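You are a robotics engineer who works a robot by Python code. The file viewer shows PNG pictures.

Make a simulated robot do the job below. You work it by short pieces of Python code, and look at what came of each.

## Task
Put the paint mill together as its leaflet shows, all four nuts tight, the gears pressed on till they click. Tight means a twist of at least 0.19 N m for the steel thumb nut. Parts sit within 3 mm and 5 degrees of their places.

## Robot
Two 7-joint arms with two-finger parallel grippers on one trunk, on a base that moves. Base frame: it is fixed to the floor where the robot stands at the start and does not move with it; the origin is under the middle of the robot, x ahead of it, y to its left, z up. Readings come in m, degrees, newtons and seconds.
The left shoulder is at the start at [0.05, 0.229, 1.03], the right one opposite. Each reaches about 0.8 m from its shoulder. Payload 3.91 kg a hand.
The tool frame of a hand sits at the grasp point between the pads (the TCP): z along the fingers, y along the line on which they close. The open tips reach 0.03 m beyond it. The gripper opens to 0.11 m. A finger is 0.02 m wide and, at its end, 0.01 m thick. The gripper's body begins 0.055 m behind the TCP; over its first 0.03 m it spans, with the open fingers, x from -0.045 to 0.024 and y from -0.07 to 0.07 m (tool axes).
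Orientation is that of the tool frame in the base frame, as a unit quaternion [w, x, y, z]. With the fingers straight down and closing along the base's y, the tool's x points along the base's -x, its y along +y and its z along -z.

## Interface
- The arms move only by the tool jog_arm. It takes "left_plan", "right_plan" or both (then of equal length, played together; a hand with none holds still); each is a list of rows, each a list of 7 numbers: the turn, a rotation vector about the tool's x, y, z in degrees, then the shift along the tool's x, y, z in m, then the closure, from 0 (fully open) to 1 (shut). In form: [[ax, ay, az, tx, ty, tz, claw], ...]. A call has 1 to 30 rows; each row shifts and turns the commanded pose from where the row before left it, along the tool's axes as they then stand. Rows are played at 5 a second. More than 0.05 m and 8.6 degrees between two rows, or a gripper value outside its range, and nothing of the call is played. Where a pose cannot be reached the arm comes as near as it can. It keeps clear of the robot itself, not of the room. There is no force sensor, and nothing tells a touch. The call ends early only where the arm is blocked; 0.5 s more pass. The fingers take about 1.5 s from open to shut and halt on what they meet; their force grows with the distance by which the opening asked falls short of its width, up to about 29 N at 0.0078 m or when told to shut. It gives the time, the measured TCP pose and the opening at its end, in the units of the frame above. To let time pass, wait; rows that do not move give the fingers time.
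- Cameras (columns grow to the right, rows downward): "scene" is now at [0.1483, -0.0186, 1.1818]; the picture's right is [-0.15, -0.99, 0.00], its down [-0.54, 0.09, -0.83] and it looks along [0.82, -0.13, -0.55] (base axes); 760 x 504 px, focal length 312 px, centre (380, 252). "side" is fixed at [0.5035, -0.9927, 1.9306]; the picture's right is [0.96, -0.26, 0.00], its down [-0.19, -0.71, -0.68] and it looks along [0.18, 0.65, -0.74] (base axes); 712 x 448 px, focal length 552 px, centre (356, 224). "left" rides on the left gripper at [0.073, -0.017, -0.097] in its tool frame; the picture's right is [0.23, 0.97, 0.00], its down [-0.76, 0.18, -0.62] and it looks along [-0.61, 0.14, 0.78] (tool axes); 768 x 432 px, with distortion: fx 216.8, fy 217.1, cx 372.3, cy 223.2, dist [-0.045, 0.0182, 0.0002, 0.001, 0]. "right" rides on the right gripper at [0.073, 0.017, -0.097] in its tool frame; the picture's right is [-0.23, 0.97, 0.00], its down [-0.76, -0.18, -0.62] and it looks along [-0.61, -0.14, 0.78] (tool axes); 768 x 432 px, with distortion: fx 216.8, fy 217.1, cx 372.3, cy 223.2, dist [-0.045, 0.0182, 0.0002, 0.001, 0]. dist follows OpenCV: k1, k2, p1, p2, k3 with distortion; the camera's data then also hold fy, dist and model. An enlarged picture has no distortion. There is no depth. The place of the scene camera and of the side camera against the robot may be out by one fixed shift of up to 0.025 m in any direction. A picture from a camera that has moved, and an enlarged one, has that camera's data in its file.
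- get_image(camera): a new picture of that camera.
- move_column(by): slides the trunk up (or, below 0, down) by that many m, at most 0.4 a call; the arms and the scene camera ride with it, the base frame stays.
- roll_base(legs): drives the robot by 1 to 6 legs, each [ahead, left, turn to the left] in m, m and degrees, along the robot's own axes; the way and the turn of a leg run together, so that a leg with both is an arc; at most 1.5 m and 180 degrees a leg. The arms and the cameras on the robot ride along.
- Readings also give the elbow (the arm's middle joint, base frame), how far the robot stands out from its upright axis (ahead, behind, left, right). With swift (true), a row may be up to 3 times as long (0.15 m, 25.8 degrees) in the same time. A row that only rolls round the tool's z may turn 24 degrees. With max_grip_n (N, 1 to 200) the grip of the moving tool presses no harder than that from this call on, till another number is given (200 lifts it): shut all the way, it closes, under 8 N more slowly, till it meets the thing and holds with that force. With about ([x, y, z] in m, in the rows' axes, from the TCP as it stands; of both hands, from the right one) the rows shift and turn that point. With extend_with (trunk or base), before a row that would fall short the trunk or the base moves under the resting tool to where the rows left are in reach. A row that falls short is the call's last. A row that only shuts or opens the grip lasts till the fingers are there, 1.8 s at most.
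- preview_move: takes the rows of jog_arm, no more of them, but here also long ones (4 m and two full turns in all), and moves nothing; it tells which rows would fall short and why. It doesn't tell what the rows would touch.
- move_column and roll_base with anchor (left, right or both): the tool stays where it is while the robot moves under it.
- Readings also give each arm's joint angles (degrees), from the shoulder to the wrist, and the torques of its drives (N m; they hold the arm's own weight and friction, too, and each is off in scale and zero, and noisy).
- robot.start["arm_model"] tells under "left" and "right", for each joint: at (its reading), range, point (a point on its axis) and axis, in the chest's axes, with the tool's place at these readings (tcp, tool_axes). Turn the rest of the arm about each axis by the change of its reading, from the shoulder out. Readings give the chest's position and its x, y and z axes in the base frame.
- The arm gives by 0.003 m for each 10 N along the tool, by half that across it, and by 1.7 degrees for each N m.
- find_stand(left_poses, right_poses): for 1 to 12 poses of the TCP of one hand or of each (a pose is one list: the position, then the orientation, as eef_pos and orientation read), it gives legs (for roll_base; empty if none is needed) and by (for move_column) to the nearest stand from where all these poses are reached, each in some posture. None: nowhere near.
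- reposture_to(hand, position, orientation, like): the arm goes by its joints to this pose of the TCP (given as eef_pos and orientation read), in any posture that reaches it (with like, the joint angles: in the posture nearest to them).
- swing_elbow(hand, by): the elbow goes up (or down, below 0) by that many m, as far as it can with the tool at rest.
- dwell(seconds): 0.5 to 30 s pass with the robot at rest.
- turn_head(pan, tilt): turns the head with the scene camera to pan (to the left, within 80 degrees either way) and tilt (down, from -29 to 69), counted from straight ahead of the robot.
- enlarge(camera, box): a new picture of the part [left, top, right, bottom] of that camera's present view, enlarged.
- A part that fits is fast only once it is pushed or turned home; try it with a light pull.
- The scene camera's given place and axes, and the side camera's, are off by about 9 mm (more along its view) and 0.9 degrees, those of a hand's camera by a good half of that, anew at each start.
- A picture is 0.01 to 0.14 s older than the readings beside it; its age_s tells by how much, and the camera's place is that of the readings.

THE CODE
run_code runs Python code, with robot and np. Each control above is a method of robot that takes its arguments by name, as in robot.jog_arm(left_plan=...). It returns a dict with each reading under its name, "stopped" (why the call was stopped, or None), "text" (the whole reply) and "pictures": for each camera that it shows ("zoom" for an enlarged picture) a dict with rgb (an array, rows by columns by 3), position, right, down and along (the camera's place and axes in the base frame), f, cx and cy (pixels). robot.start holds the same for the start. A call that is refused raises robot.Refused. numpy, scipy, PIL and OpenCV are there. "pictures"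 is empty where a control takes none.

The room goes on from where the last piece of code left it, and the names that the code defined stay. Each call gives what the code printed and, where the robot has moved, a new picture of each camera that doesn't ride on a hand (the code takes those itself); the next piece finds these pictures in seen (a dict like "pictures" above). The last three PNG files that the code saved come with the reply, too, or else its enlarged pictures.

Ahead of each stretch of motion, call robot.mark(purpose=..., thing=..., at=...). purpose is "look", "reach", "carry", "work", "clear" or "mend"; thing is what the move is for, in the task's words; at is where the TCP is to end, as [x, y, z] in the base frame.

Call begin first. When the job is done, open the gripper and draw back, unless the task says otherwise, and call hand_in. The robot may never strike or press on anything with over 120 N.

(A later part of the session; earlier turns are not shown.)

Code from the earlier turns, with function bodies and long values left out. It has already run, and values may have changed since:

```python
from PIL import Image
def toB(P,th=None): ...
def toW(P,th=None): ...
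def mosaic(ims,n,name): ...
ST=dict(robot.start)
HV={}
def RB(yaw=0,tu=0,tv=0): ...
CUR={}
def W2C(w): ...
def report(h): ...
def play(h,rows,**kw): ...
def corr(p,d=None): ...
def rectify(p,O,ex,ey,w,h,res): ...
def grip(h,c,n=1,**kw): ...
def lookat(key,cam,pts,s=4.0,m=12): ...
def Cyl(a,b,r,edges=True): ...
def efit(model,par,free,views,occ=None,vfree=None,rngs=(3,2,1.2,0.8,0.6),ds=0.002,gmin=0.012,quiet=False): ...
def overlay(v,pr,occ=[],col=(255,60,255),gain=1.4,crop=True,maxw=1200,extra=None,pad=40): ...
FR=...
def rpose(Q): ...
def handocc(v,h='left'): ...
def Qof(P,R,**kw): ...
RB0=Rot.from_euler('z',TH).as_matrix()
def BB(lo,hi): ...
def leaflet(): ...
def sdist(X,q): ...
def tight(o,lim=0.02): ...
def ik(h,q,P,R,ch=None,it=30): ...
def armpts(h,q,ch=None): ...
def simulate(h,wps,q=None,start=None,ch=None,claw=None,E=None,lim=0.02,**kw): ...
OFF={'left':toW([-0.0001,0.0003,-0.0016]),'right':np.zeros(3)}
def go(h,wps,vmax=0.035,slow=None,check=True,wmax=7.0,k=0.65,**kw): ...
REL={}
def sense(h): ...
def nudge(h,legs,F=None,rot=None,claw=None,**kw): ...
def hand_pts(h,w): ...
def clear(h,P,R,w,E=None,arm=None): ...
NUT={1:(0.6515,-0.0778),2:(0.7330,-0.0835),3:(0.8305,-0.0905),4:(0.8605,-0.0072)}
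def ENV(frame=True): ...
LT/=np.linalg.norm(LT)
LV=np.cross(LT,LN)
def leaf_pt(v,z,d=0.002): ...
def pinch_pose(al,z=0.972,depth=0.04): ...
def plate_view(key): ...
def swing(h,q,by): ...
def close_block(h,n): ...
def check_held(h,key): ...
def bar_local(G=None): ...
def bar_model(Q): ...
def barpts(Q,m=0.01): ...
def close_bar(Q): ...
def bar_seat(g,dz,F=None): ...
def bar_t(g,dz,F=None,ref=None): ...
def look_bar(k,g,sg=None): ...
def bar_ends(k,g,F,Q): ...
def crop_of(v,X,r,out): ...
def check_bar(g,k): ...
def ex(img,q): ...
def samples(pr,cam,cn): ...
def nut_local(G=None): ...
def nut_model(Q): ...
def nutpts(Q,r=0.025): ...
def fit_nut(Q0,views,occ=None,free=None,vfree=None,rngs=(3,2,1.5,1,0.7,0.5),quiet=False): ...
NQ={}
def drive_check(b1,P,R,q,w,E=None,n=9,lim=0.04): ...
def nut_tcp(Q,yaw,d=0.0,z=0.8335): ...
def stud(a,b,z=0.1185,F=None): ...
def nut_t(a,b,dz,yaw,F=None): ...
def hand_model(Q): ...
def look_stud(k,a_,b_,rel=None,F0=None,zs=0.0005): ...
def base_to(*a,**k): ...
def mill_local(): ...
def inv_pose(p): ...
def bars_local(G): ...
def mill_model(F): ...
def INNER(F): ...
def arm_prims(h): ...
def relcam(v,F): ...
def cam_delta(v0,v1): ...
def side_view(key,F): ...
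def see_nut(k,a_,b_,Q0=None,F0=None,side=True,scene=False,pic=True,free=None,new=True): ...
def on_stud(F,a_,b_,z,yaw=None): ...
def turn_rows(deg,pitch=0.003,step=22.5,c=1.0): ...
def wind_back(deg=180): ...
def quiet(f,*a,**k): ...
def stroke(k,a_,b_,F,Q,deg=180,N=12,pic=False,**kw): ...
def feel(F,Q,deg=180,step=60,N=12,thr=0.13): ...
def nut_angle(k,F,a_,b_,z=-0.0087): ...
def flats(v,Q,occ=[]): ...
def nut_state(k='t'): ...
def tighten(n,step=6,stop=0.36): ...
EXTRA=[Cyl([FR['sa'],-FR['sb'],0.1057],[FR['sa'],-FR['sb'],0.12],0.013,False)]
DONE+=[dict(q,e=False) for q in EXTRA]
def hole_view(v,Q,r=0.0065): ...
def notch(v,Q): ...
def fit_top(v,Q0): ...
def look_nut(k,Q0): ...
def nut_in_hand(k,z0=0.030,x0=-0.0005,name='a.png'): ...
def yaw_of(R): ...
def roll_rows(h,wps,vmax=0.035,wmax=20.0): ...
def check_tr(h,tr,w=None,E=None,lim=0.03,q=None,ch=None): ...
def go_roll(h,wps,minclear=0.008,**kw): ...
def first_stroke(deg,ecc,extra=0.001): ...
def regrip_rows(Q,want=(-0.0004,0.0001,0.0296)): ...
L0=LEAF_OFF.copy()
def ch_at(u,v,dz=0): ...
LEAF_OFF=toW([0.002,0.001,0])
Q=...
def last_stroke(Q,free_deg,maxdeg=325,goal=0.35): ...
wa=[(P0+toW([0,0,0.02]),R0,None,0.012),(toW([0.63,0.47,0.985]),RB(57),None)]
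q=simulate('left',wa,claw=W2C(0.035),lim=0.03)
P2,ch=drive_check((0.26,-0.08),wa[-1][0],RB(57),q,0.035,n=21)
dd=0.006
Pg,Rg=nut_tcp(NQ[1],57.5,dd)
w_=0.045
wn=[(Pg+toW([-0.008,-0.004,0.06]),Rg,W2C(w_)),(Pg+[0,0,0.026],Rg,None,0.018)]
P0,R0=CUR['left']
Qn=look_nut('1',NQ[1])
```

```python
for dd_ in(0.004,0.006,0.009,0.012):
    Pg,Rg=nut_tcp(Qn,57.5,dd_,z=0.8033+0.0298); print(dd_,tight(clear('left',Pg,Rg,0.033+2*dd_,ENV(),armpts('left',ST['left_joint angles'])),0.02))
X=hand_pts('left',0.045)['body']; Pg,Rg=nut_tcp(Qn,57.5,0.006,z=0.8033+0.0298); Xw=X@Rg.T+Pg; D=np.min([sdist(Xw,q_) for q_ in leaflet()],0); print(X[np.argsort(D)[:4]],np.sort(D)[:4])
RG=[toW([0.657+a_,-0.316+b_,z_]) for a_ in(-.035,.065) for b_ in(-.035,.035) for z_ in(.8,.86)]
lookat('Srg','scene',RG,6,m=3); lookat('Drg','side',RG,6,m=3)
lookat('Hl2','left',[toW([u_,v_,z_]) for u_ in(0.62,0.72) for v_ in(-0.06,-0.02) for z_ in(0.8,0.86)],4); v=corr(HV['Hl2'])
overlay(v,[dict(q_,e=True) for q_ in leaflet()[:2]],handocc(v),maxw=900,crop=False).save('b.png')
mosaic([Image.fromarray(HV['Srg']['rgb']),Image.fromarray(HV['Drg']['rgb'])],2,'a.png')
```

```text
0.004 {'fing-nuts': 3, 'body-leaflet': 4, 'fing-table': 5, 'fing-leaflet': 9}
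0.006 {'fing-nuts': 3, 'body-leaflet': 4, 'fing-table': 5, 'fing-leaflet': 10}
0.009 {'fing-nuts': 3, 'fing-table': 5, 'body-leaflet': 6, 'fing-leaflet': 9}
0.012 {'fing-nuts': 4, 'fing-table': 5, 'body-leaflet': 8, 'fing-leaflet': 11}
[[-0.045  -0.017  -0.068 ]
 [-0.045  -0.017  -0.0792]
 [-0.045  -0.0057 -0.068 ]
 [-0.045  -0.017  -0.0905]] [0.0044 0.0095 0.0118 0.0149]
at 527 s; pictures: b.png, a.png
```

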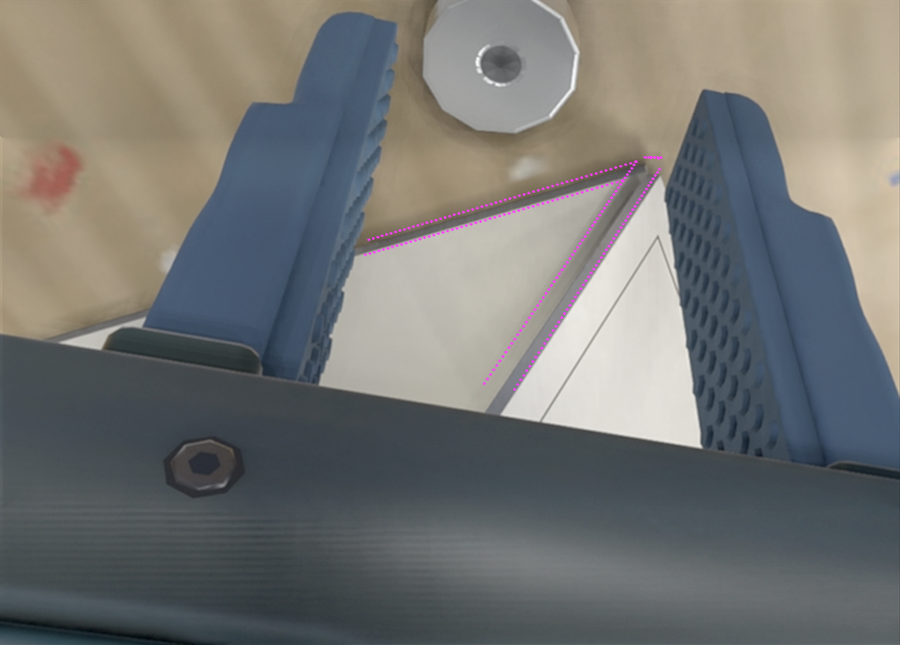

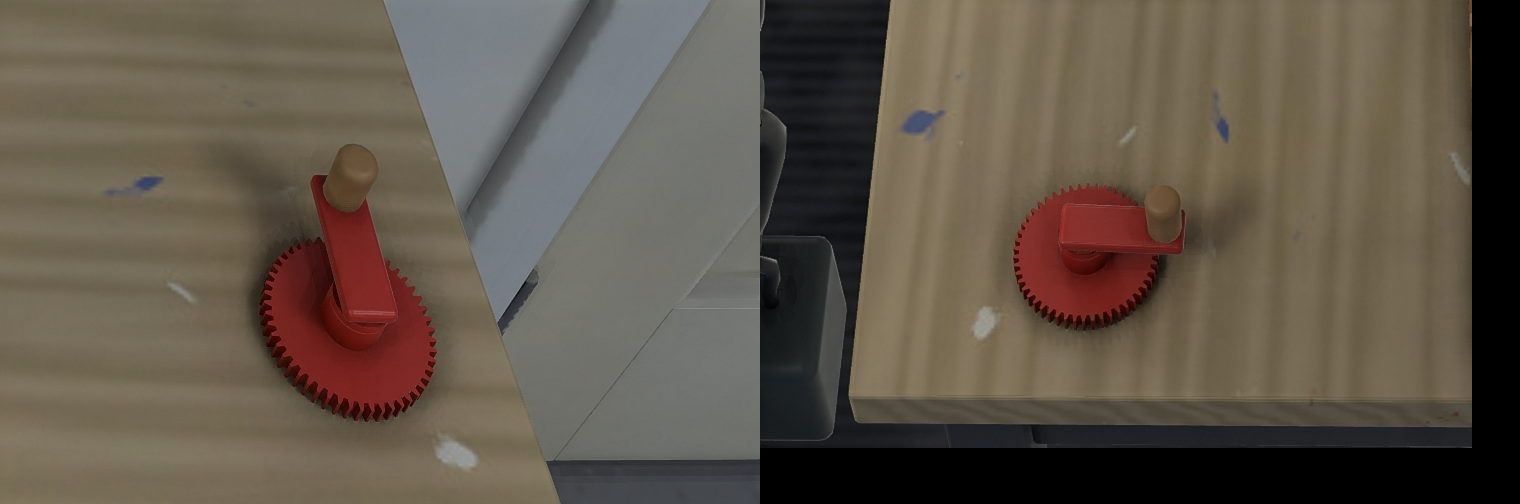

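```python
Pg,Rg=nut_tcp(Qn,57.3,0.012,z=0.8033+0.0296)
go('left',[(Pg+[0,0,0.016],Rg,W2C(0.059),0.005),(Pg,Rg,None,0.007)])
Qn=look_nut('1b',Qn)
grip('left',1.0,max_grip_n=14)
rel=nut_in_hand('1c',z0=0.0296,x0=0.0,name='b.png'); REL['left']=rel; NUT.pop(1)
P0,R0=CUR['left']
Pl=toW([0.635,-0.09,0.995]); Rl=RB(110)
wl=[(P0+toW([-0.008,-0.006,0.028]),R0,None,0.018),(Pl,Rl,None)]
q=simulate('left',wl,lim=0.03,wmax=8.2)
P2,ch=drive_check((0.26,0.38),Pl,Rl,q,0.024,n=21)
a=nut_t(-1,-1,0.007,262); print(toB(a[0]))
q2=simulate('left',[(toW([0.635,0.42,0.985]),RB(180),None),(a[0]+[0,0,0.006],RB(250),None),(a[0],a[1],None,0.008)],q=q,start=(P2,Rl),ch=ch,lim=0.03,wmax=8.2)
for yaw in np.arange(262,-60,-21):
    P,R=nut_t(-1,-1,-0.012,yaw); q2=ik('left',q2,P,R,ch)[0]; print(yaw,q2.round(0),tight(clear('left',P,R,0.034,{k:v for k,v in ENV().items() if k!='frame'},armpts('left',q2,ch)),0.04))
```

```text
left B [ 0.6421 -0.0708  0.8336] yaw 57.37 tu 0.35 tv -0.03 w 0.0586 q [69.2, 11.4, -112.3, 86.4, -110.8, 63.5, -38.6] elb [0.596 0.194 1.159] t 528.4
   tq [11.5, -1.99, 4.92, 1.69, -0.02, -0.07, 0.06]
   rows 6 err mm [ 2.32 -0.07  0.74] deg [-0.33  0.12  0.07]
u 650.51±0.19  v -77.15±0.30  z 803.49±0.61 | n [191] med mm 0.042
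u 650.49±0.19  v -77.19±0.30  z 803.57±0.61 | n [190] med mm 0.04
flats 4.9 notch (-17.3, 0.12) in hand [  0.72 -10.4   30.1 ]
left B [ 0.6421 -0.071   0.8339] yaw 57.31 tu 0.34 tv 0.04 w 0.0238 q [69.2, 11.4, -112.3, 86.5, -110.9, 63.5, -38.6] elb [0.596 0.194 1.159] t 530.4
   tq [11.69, -1.87, 4.57, 1.62, 0.11, 0.04, 0.05]
nut in hand mm [ 1.03 -0.08 29.52] lag 7.3 deg [ 0.  -0.1 -7.3]
sim rows 10 q [  81.   14.  -97.  102. -101.   83.   19.] elb [0.612 0.207 1.226] ikerr 0.0 limit margin 32 {'body-leaflet': 13, 'fing-table': 13, 'fing-leaflet': 14}
drive ends [0.6324 0.3683 0.995 ] {}
[0.6549 0.4242 0.9585]
sim rows 20 q [  67.   24.  -88.  102. -112.   88.  161.] elb [0.579 0.714 1.168] ikerr 0.0 limit margin 11 {'fing-frame': 15}
262 [  66.   23.  -89.  101. -113.   86.  160.] {'body-leaflet': 32, 'fing-leaflet': 33}
241 [  68.   23.  -91.  101. -112.   84.  140.] {'fing-leaflet': 28, 'body-leaflet': 37}
220 [  70.   23.  -94.  101. -111.   82.  120.] {'fing-leaflet': 30, 'body-leaflet': 33}
199 [  72.   23.  -96.  101. -109.   81.   99.] {'fing-leaflet': 29}
178 [  73.   23.  -98.  101. -108.   79.   79.] {'fing-leaflet': 31}
157 [  75.   23. -100.  101. -107.   78.   58.] {'cam-leaflet': 23, 'fing-leaflet': 39}
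136 [  77.   23. -102.  101. -106.   76.   38.] {'cam-leaflet': 21}
115 [  78.   22. -103.  101. -105.   75.   17.] {'cam-leaflet': 36}
94 [  79.   22. -105.  101. -104.   73.   -4.] {'body-leaflet': 37, 'fing-leaflet': 40}
73 [  81.   22. -107.  101. -103.   72.  -24.] {'fing-leaflet': 32, 'body-leaflet': 34}
52 [  82.   21. -108.  101. -102.   71.  -45.] {'fing-leaflet': 29, 'body-leaflet': 36}
31 [  83.   21. -109.  101. -101.   70.  -66.] {'fing-leaflet': 30, 'body-leaflet': 33}
10 [  84.   21. -111.  101. -100.   69.  -87.] {'fing-leaflet': 29}
-11 [  85.   20. -112.  101. -100.   68. -108.] {'fing-leaflet': 32}
-32 [  86.   20. -113.  101.  -99.   67. -128.] {}
-53 [  87.   19. -114.  101.  -98.   66. -149.] {}
at 530 s; pictures: scene, side, a.png, b.png
```

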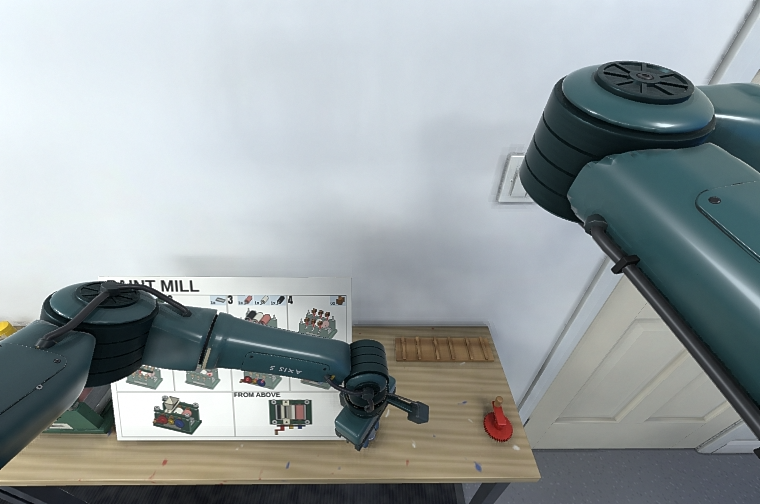

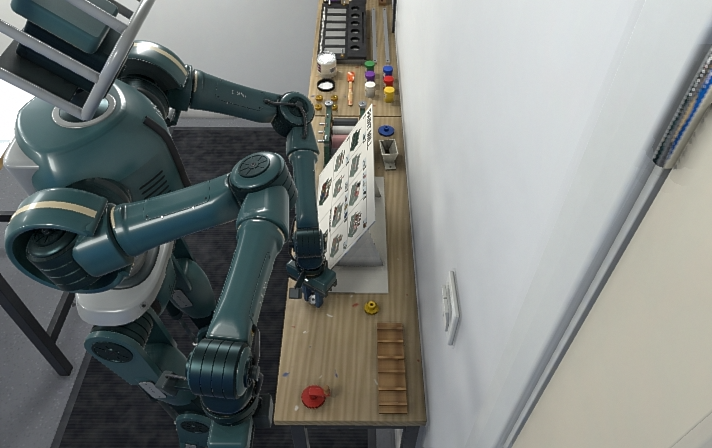

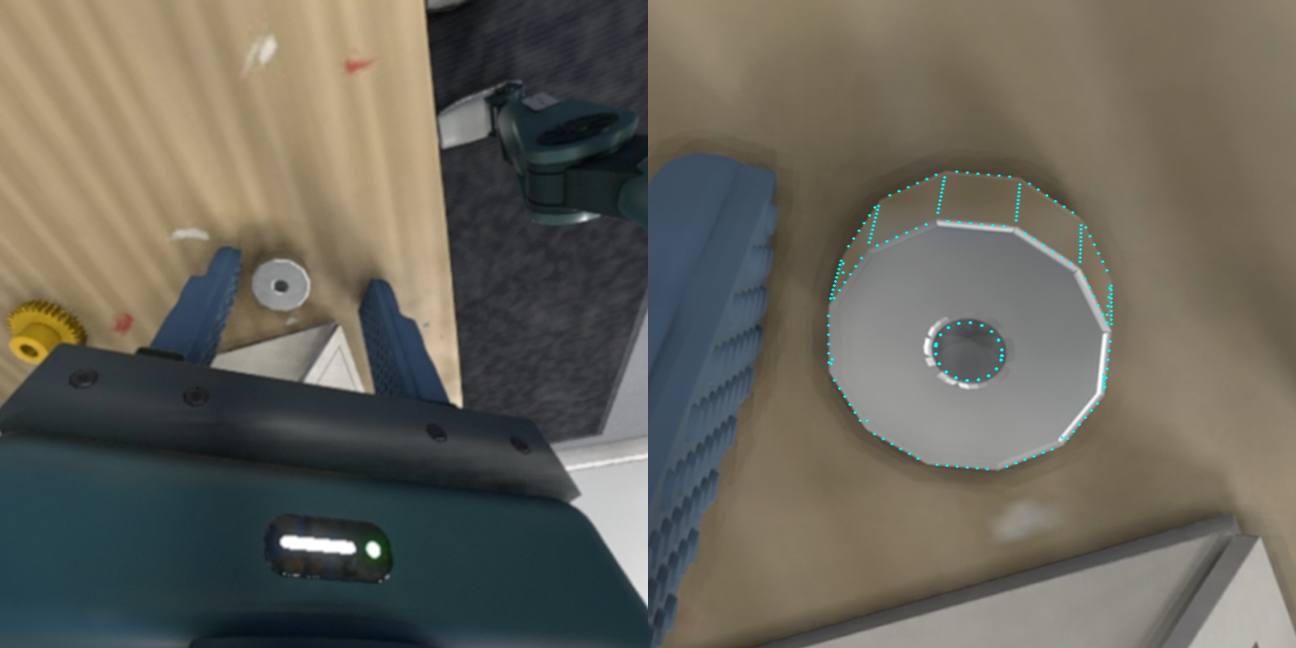

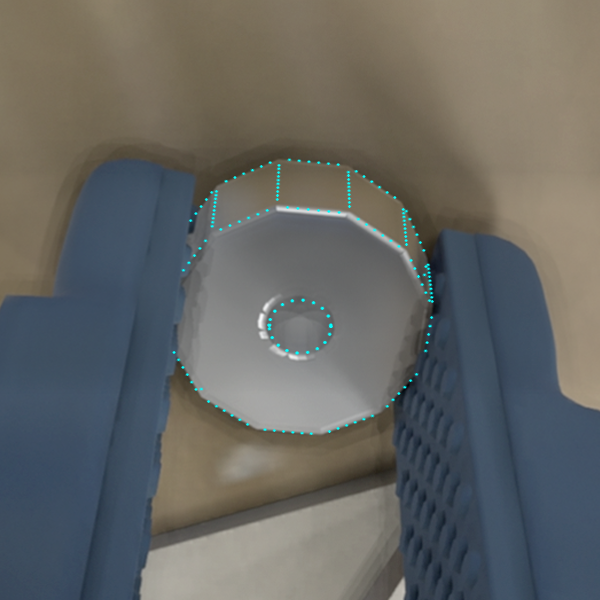

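```python
REL['left']=(np.array([0.0007,0.0001,0.030]),rel[1]); FR.update(u=0.7085,v=0.5024,z=0.7997,yaw=np.radians(-0.68)); a=nut_t(-1,-1,0.007,258)
robot.mark(purpose='carry',thing='steel thumb nut',at=[float(x) for x in a[0]])
OFF['left']=np.zeros(3)
go('left',wl,wmax=8.2)
base_to(0.26,0.38); sense('left'); report('left')
go('left',[(toW([0.637,0.418,0.985]),RB(180),None),(a[0]+[0,0,0.006],RB(247),None),(a[0],a[1],None,0.008)],wmax=8.3)
F,Q,d=see_nut('g1',-1,-1,F0=FR,scene=True)
```

```text
left B [ 0.6334 -0.0904  0.9949] yaw 110.08 tu -0.11 tv 0.05 w 0.0236 q [80.8, 14.1, -97.4, 102.6, -100.9, 82.7, 19.9] elb [0.614 0.206 1.228] t 532.9
   tq [12.59, -0.84, 5.47, 1.16, 0.06, 0.13, 0.08]
   rows 10 err mm [-1.62 -0.36 -0.08] deg [ 0.1  -0.08  0.08]
base [0.256  0.3771] -15.3 t 537.3
left B [0.629  0.3702 0.9951] yaw 110.00 tu -0.17 tv 0.05 w 0.0236 q [80.8, 14.1, -97.5, 102.6, -101.0, 82.7, 19.8] elb [0.608 0.666 1.229] t 537.3
   tq [12.15, -1.19, 5.39, 0.84, 0.05, 0.14, 0.05]
left B [0.6558 0.424  0.9595] yaw -101.91 tu 0.23 tv -0.03 w 0.0236 q [67.6, 23.4, -87.8, 101.9, -111.4, 87.5, 156.7] elb [0.578 0.712 1.169] t 541.4
   tq [11.4, -1.08, 5.26, 2.03, 0.01, 0.01, 0.0]
   rows 19 err mm [ 0.44 -0.37  0.29] deg [-0.22  0.09  0.09]
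   side sees the frame moved by mm [ 0.12 -0.63]
frame u 708.61 v 502.27 z 799.94 yaw -0.68 | nut from tip [ 0.62 -0.65 10.38] in hand [ 0.47  0.45 30.67] [ 0.1 -0.2 -5.8] tilt [-0.03 -0.23]
at 541 s; pictures: scene, side, a.png
```

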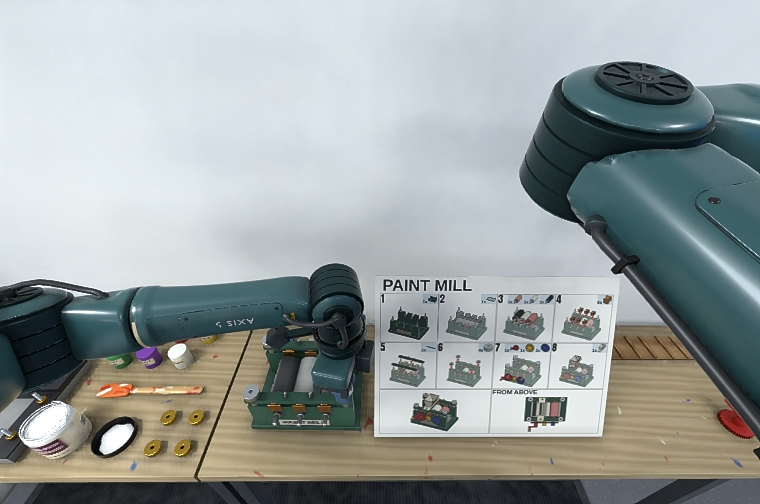

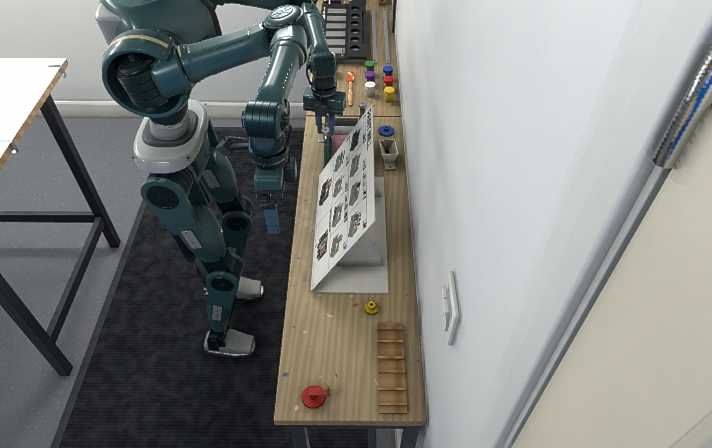

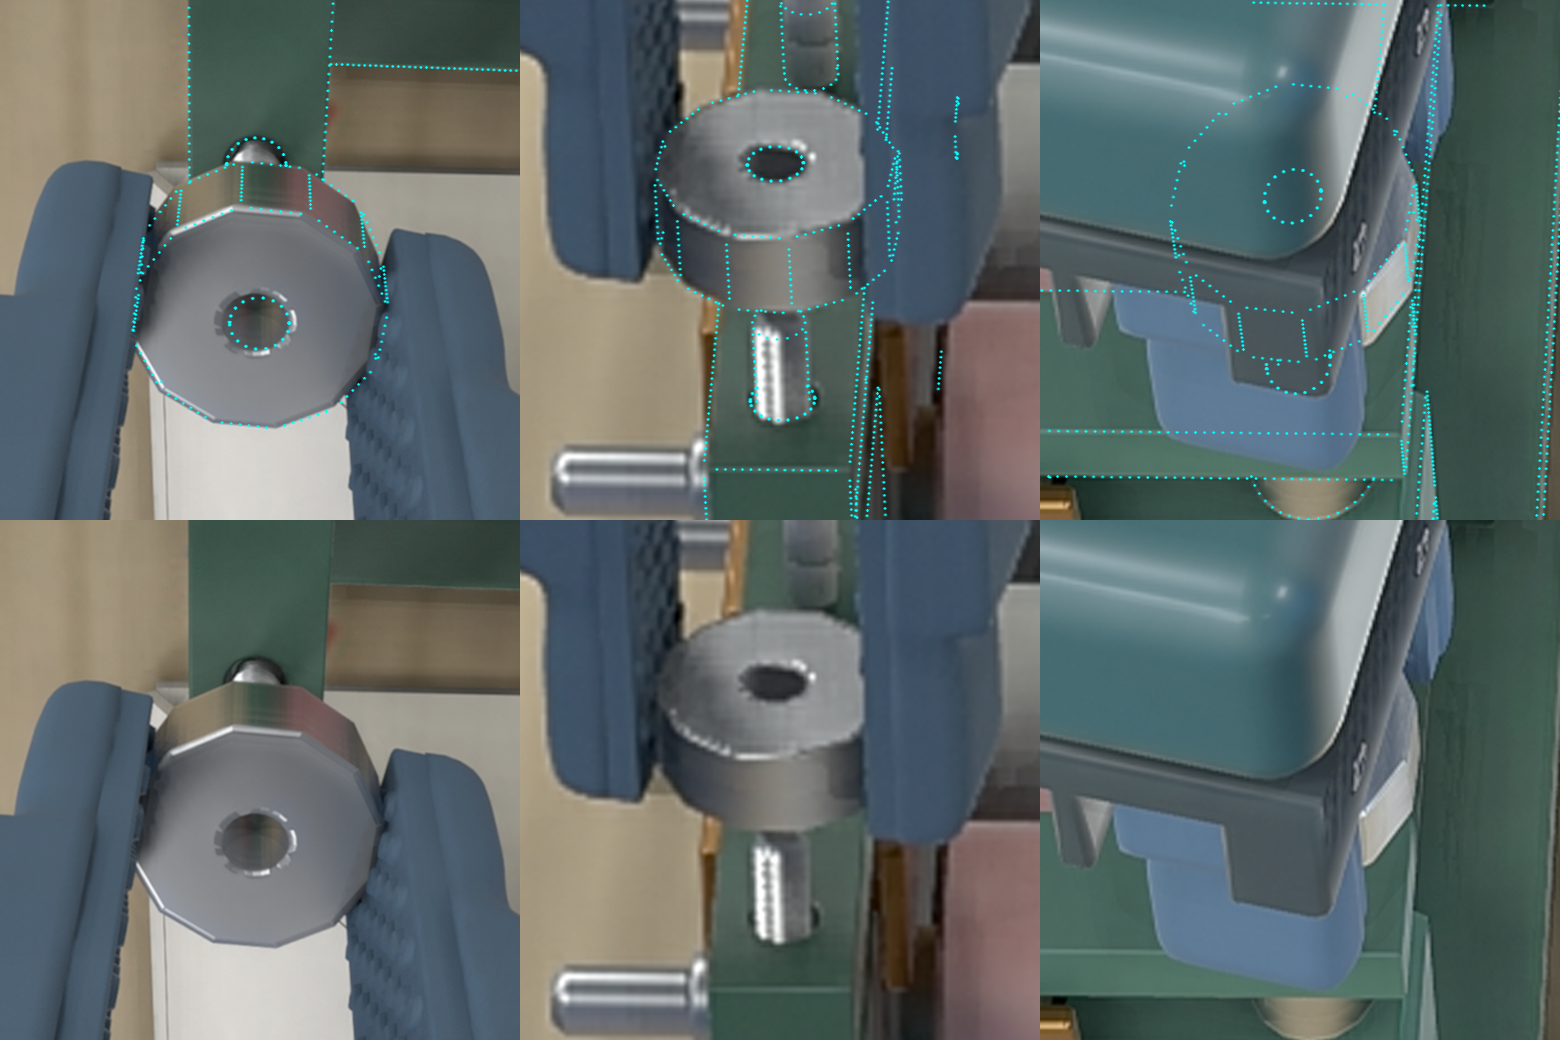

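```python
REL['left']=(np.array([0.0005,0.0003,0.0305]),rel[1])
nudge('left',[((-0.0003,0.0004,-0.0048),3)],F=F)
F,Q,d=see_nut('g2',-1,-1,F0=F,scene=True)
if np.hypot(d[0]-0.0001,d[1]-0.0001)<0.0008:
    nudge('left',[((-(d[0]-0.0001)*0.4,-(d[1]-0.0001)*0.4,-0.004),3),((0,0,-0.0043-d[2]+0.004),3)],F=F)
    F,Q,d=see_nut('g3',-1,-1,F0=F,scene=True)
```

```text
left B [0.6555 0.4238 0.9554] yaw -102.02 tu 0.24 tv -0.03 w 0.0236 q [67.3, 23.3, -88.0, 101.6, -111.8, 87.1, 156.4] elb [0.577 0.716 1.164] t 542.4
   tq [11.72, -1.41, 5.46, 1.9, 0.11, -0.01, 0.0]
   asked [-0.3  0.4 -4.8] joints say [ 0.28 -0.5  -3.3 ]
   side sees the frame moved by mm [ 0.11 -0.96]
frame u 708.50 v 502.06 z 800.06 yaw -0.65 | nut from tip [ 0.28 -0.66  5.87] in hand [ 0.4   0.36 31.  ] [ 0.1 -0.2 -5.1] tilt [-0.03 -0.24]
left B [0.6551 0.4247 0.9447] yaw -102.10 tu 0.09 tv -0.11 w 0.0235 q [66.4, 23.1, -88.7, 100.7, -112.8, 86.2, 156.0] elb [0.574 0.715 1.162] t 544.0
   tq [12.75, -1.71, 5.88, 2.26, -0.12, -0.01, 0.03]
   asked [ -0.07   0.3  -10.17] joints say [ -0.22   0.46 -10.58]
   side sees the frame moved by mm [ 0.07 -1.06]
frame u 708.36 v 502.74 z 799.78 yaw -0.71 | nut from tip [ 0.18 -0.45 -4.94] in hand [ 0.35  0.43 31.34] [-0.  -0.1 -8.9] tilt [-0.11 -0.09]
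at 544 s; pictures: scene, side, a.png
```

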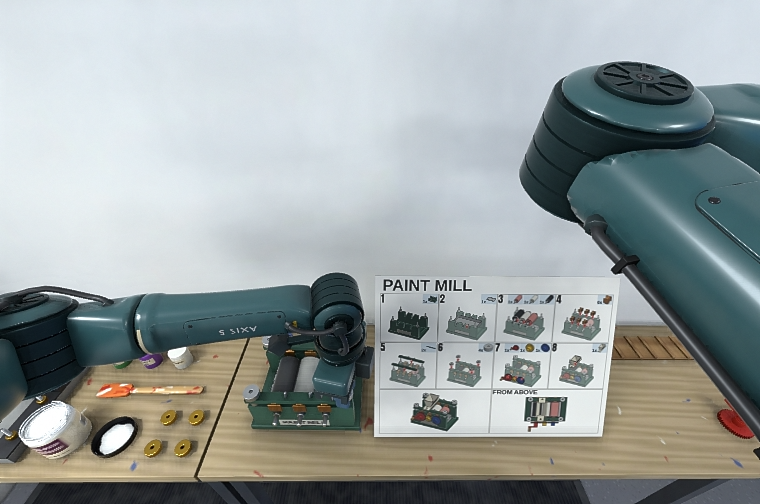

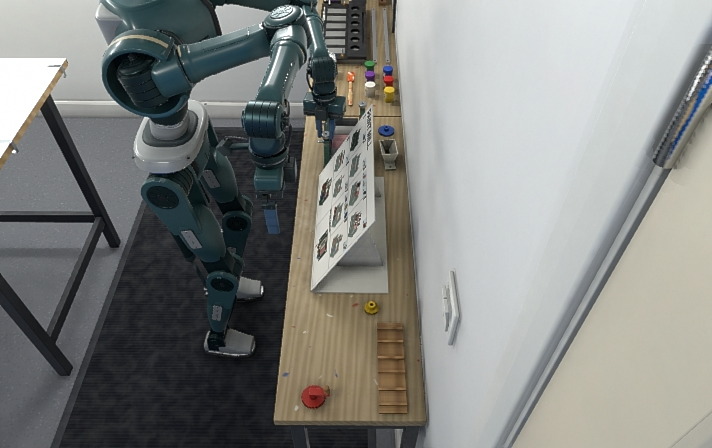

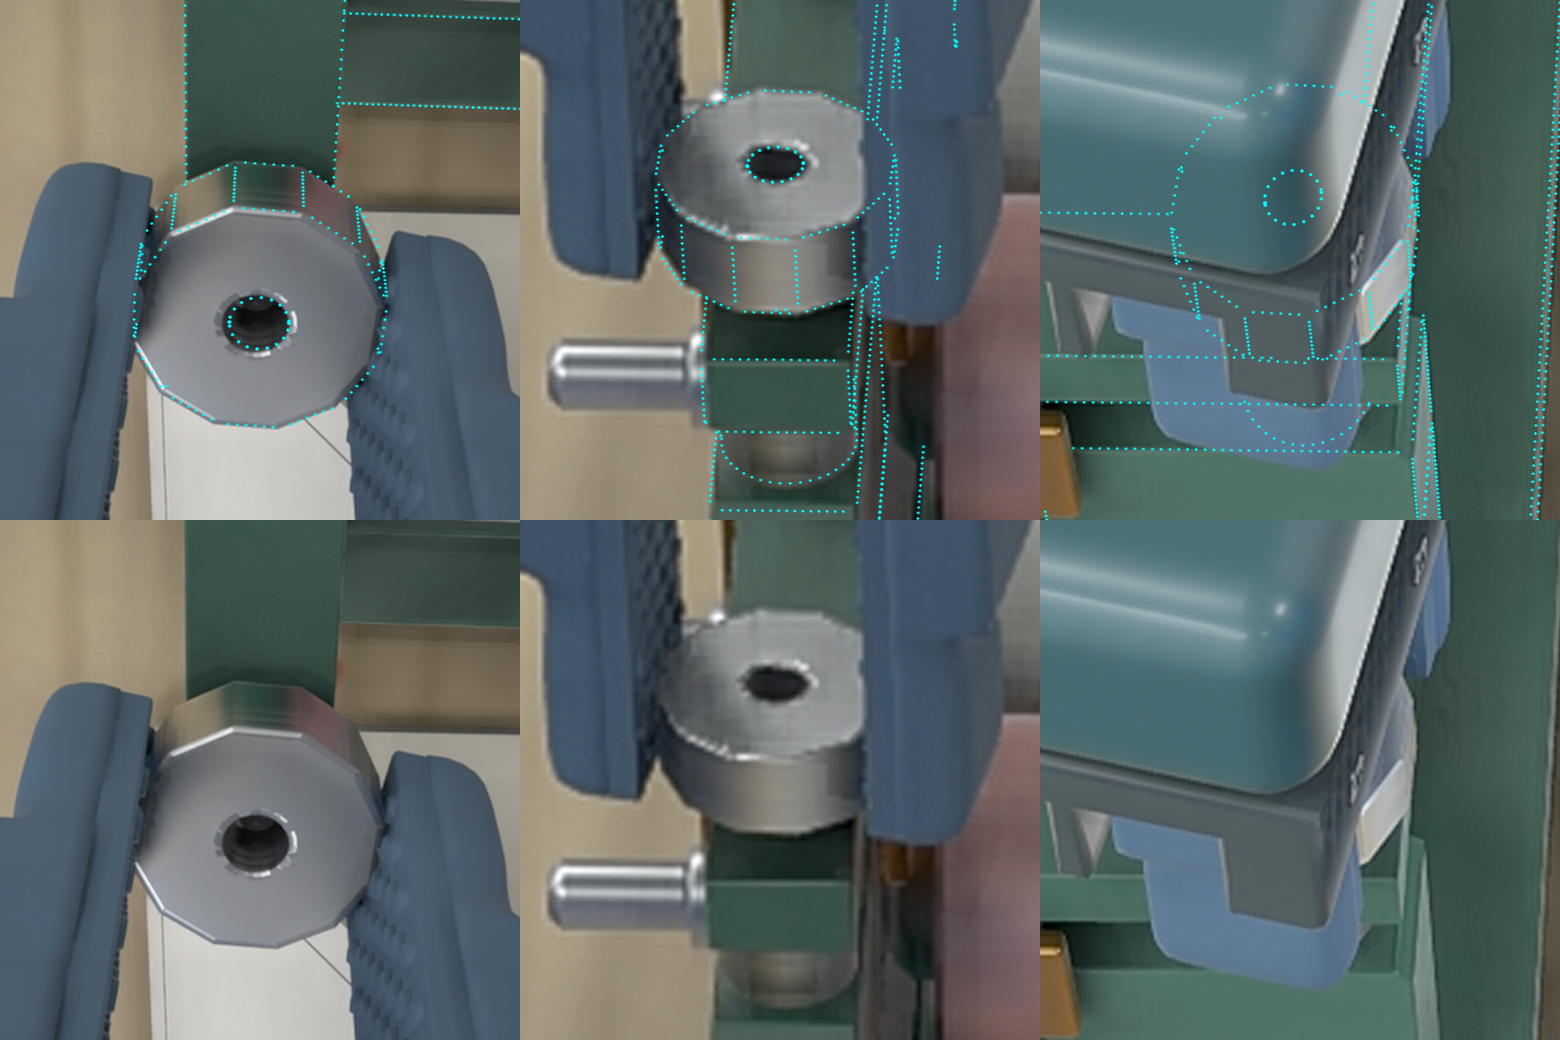

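```python
robot.mark(purpose='work',thing='steel thumb nut',at=[float(x) for x in CUR['left'][0]-[0,0,0.004]])
LOG=[(0,d[2])]
r=first_stroke(315,[0.0008,0.0,0.031],extra=0.0009)
quiet(wind_back,315)
F,Q,d=see_nut('g4',-1,-1,F0=F,Q0=on_stud(F,-1,-1,-0.0057),scene=True); LOG.append((315,d[2]))
if LOG[0][1]-d[2]>0.0005:
  for i in range(3):
    F,Q,d=stroke('gx',-1,-1,F,Q,deg=315,N=14,pic=(i==2),scene=True)
    if d is None: break
    LOG.append((LOG[-1][0]+315,d[2]))
    if LOG[-2][1]-LOG[-1][1]<0.0005: break
print([(a,round(float(b)*1000,2)) for a,b in LOG])
```

```text
every row is in reach
left B [0.656  0.4244 0.9423] yaw -57.06 tu 0.08 tv 0.31 w 0.0238 q [85.8, 19.6, -112.4, 100.5, -99.1, 67.4, -153.5] elb [0.605 0.696 1.253] t 547.1
   tq [10.91, -1.96, 4.62, 1.68, 0.6, -0.27, -0.01]
   side sees the frame moved by mm [ 0.05 -1.04]
frame u 707.76 v 501.92 z 798.98 yaw -0.67 | nut from tip [ 0.07 -0.39 -5.86] in hand [ 0.35 -0.61 30.78] [-0.  -0.1  2.4] tilt [ 0.08 -0.08]
turned 315: q7 -154.1 tq [12.66, -0.81, 5.17, 1.22, -0.07, -0.02, 0.02] w 0.0237
   side sees the frame moved by mm [ 0.12 -0.64]
frame u 708.20 v 503.19 z 799.38 yaw -0.63 | nut from tip [ 0.04 -0.63 -6.06] in hand [ 0.37  0.04 28.25] [-0.  -0.1 -1.6] tilt [ 0.04 -0.13]
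[(0, -4.94), (315, -5.86), (630, -6.06)]
at 559 s; pictures: scene, side, a.png
```

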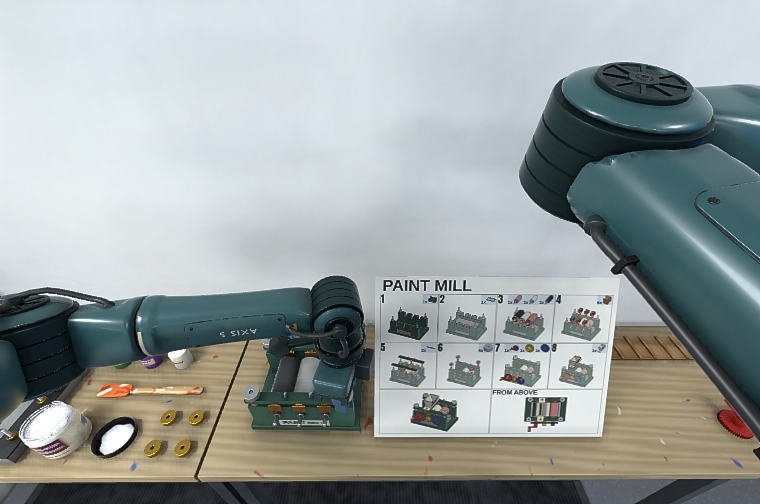

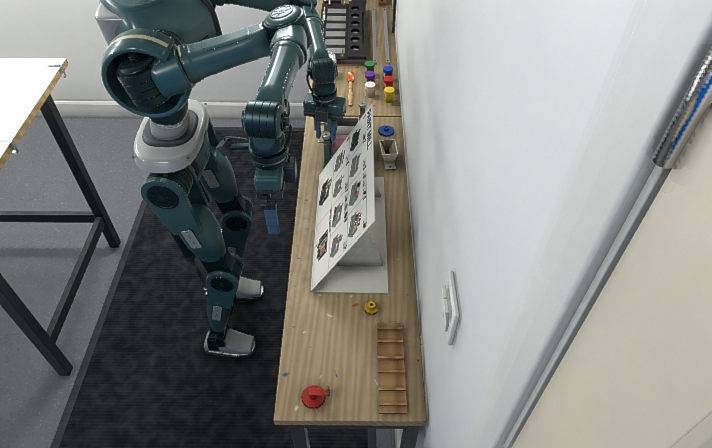

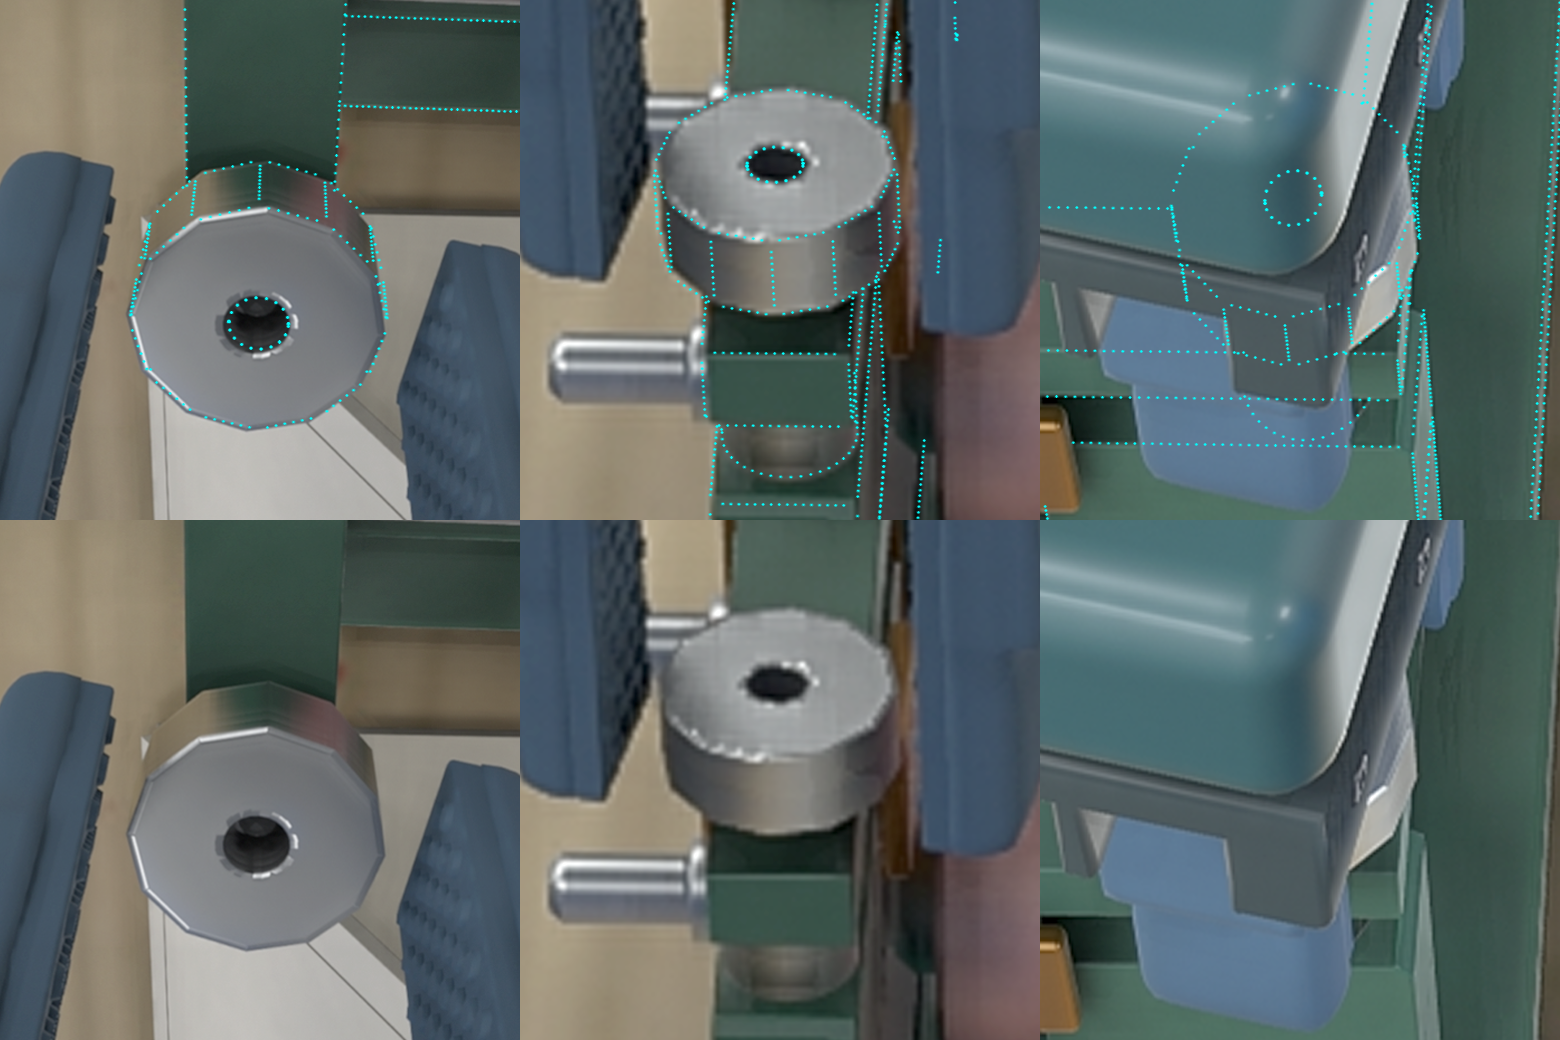

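```python
def raw_height(key,a_,b_,z0):
    """nut height from the fixed side camera alone, the nut taken to be on its stud"""
    s=side_view(key,FR); Qz=Qof(stud(a_,b_,0.1185+z0),RB0); X=rpose(Qz)[0]
    Qk,_=efit(nut_model,Qz,dict(u=.001,z=.003,yaw=.1),[s],[[dict(t='b',c=X+g*toW([0.0165,0,0]),h=np.array([0.006,0.03,0.05]),R=RB0,e=False) for g in(-1,1)]],rngs=(2,1.5,1,0.7,0.5),ds=0.0007,quiet=True)
    return (Qk['z']-FR['z']-0.1185)*1000,crop_of(s,stud(a_,b_,0.115),0.022,400)['rgb']
ims=[]
for k,z0 in(('Dg3',-.005),('Dg4',-.0058),('Dgx',-.0066)):
    z,im=raw_height(k,-1,-1,z0); print(k,round(z,2)); ims.append(Image.fromarray(im))
for k,z0 in(('Df3',-.005),('Df4',-.0058),('Dfx',-.0085)): print(k,round(raw_height(k,-1,1,z0)[0],2))
for k in('Hzg3','Hzg4','Hzgx'):
    vz=corr(HV[k]); ims.append(Image.fromarray(crop_of(vz,stud(-1,-1,0.122),0.012,400)['rgb']))
mosaic(ims,3,'a.png')
```

```text
Dg3 -4.02
Dg4 -4.92
Dgx -5.8
Df3 -3.88
Df4 -4.77
Dfx -7.44
at 559 s; pictures: a.png
```

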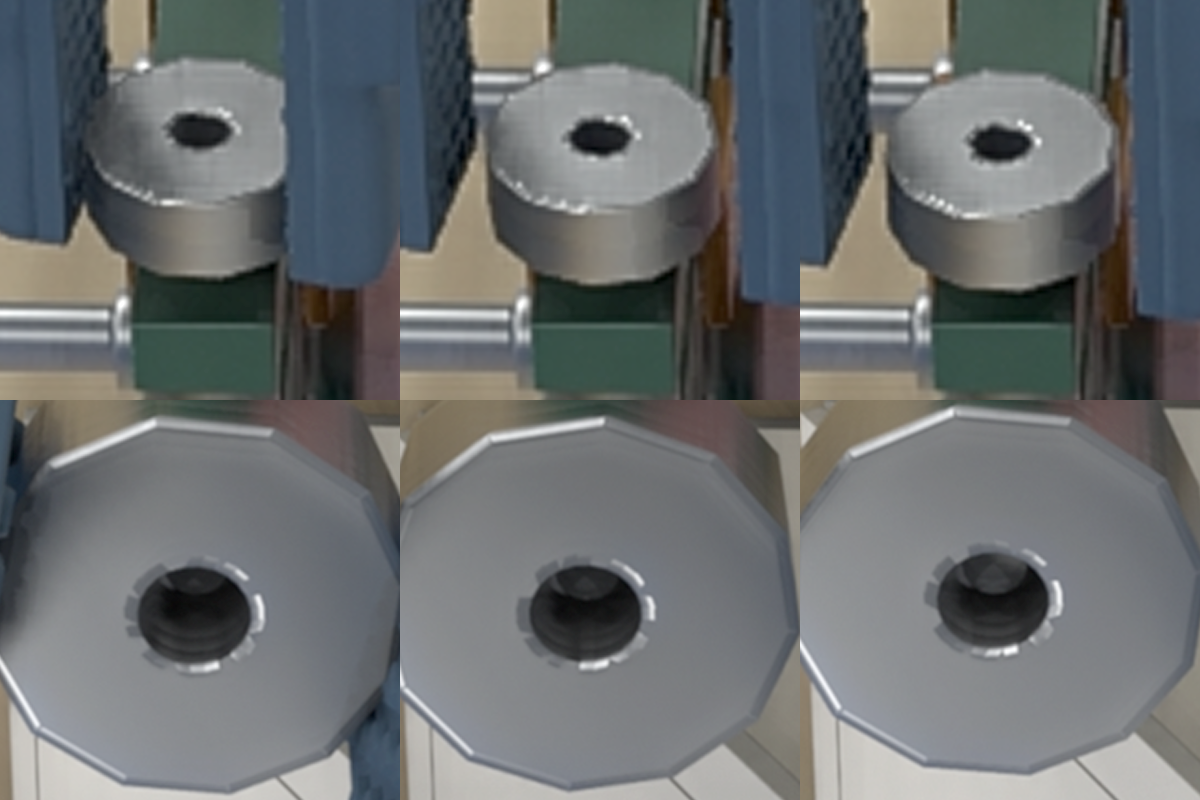

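```python
zs=[-5.8]
for i in range(2):
    F,Q,d=stroke('gx',-1,-1,F,Q,deg=315,N=14,pic=(i==1),scene=True)
    if d is None: break
    zs.append(raw_height('Dgx',-1,-1,zs[-1]/1000-0.0009)[0]); print('raw height',zs[-1])
if d is not None and abs(zs[-1]+7.55)<0.25:
    done,ok=last_stroke(Q,135)
    Image.fromarray(HV['Hzt']['rgb']).save('a.png')
```

```text
turned 315: q7 -153.9 tq [12.29, -1.15, 5.17, 0.97, 0.09, -0.13, -0.06] w 0.0236
   side sees the frame moved by mm [ 0.1  -0.74]
frame u 708.12 v 503.25 z 799.69 yaw -0.62 | nut from tip [ 0.02 -0.72 -6.99] in hand [-0.5  -0.28 28.68] [-0.  -0.1  3.2] tilt [ 0.17 -0.1 ]
raw height -6.6795933923272095
turned 315: q7 -153.6 tq [12.73, -0.9, 4.95, 0.96, 0.05, 0.0, -0.05] w 0.0235
   side sees the frame moved by mm [ 0.1  -0.65]
frame u 708.05 v 503.11 z 799.80 yaw -0.64 | nut from tip [ 0.01 -0.71 -7.8 ] in hand [-0.41 -0.16 29.98] [ 0.  -0.  -3.4] tilt [ 0.12 -0.18]
raw height -7.590332075555873
   135: q7 24.1 tq7 0.0 w 0.0234  tq [12.36, -1.55, 4.99, 1.13, 0.08, -0.07]
   156: q7 3.3 tq7 -0.06 w 0.0234  tq [13.44, -0.62, 5.8, 0.97, -0.6, -0.11]
   177: q7 -16.9 tq7 0.03 w 0.0234  tq [13.2, -0.29, 5.52, 0.94, -0.76, -0.22]
   198: q7 -37.6 tq7 -0.29 w 0.0234 nut 8.3 lag 8.1 tq [13.06, -1.21, 4.44, -0.09, -0.85, -0.18]
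   204: q7 -43.4 tq7 -0.37 w 0.0232 nut 3.1 lag 8.7 tq [13.35, -1.43, 5.35, 0.5, -0.85, -0.14]
at 579 s; pictures: scene, side, a.png
```

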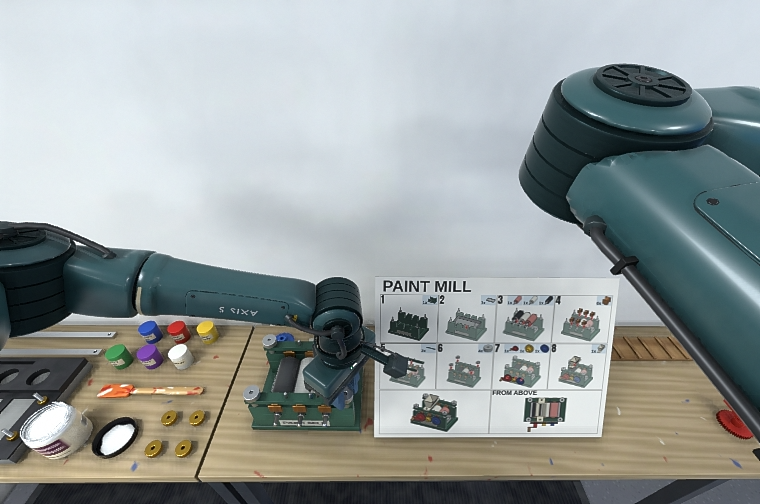

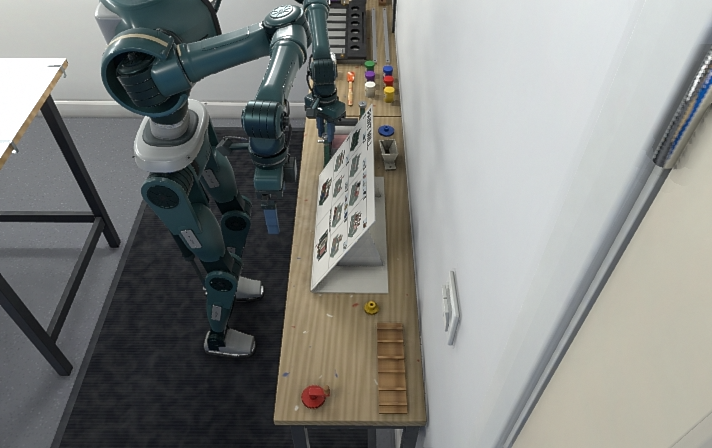

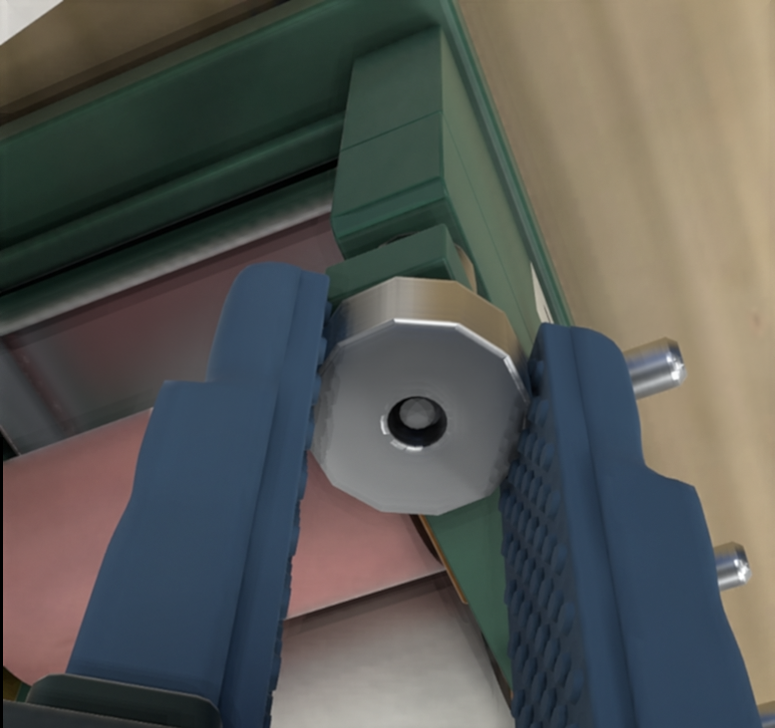

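```python
EXTRA.append(Cyl([-FR['sa'],-FR['sb'],0.1057],[-FR['sa'],-FR['sb'],0.12],0.013,False)); DONE.append(EXTRA[-1])
def leaf_view(key,v0,v1,z0,z1,off,res=0.00012):
    global LEAF_OFF
    L=LEAF_OFF; LEAF_OFF=off; o=leaf_pt(v0,z1,0); LEAF_OFF=L; w=int((v0-v1)/res); h=int((z1-z0)*1.15/res)
    return Image.fromarray(rectify(corr(HV[key]),o,-LV,-LT,w,h,res))
im1=leaf_view('Habove',0.135,0.02,0.803,0.885,L0,0.00014); im2=leaf_view('Hdone',0.33,0.20,0.803,0.885,L0,0.00016)
mosaic([im1,im2],2,'a.png')
ims=[Image.fromarray(crop_of(corr(HV[k]),toW([0.784,-0.0886,0.81]),0.026,520)['rgb']) for k in('Hyg','Hrow','sideN')]
ims+=[Image.fromarray(crop_of(corr(HV[k]),toW([0.843,0.598,0.81]),0.034,520)['rgb']) for k in('Sback','Dback','S39')]
mosaic(ims,3,'b.png')
```

```text
at 579 s; pictures: a.png, b.png
```

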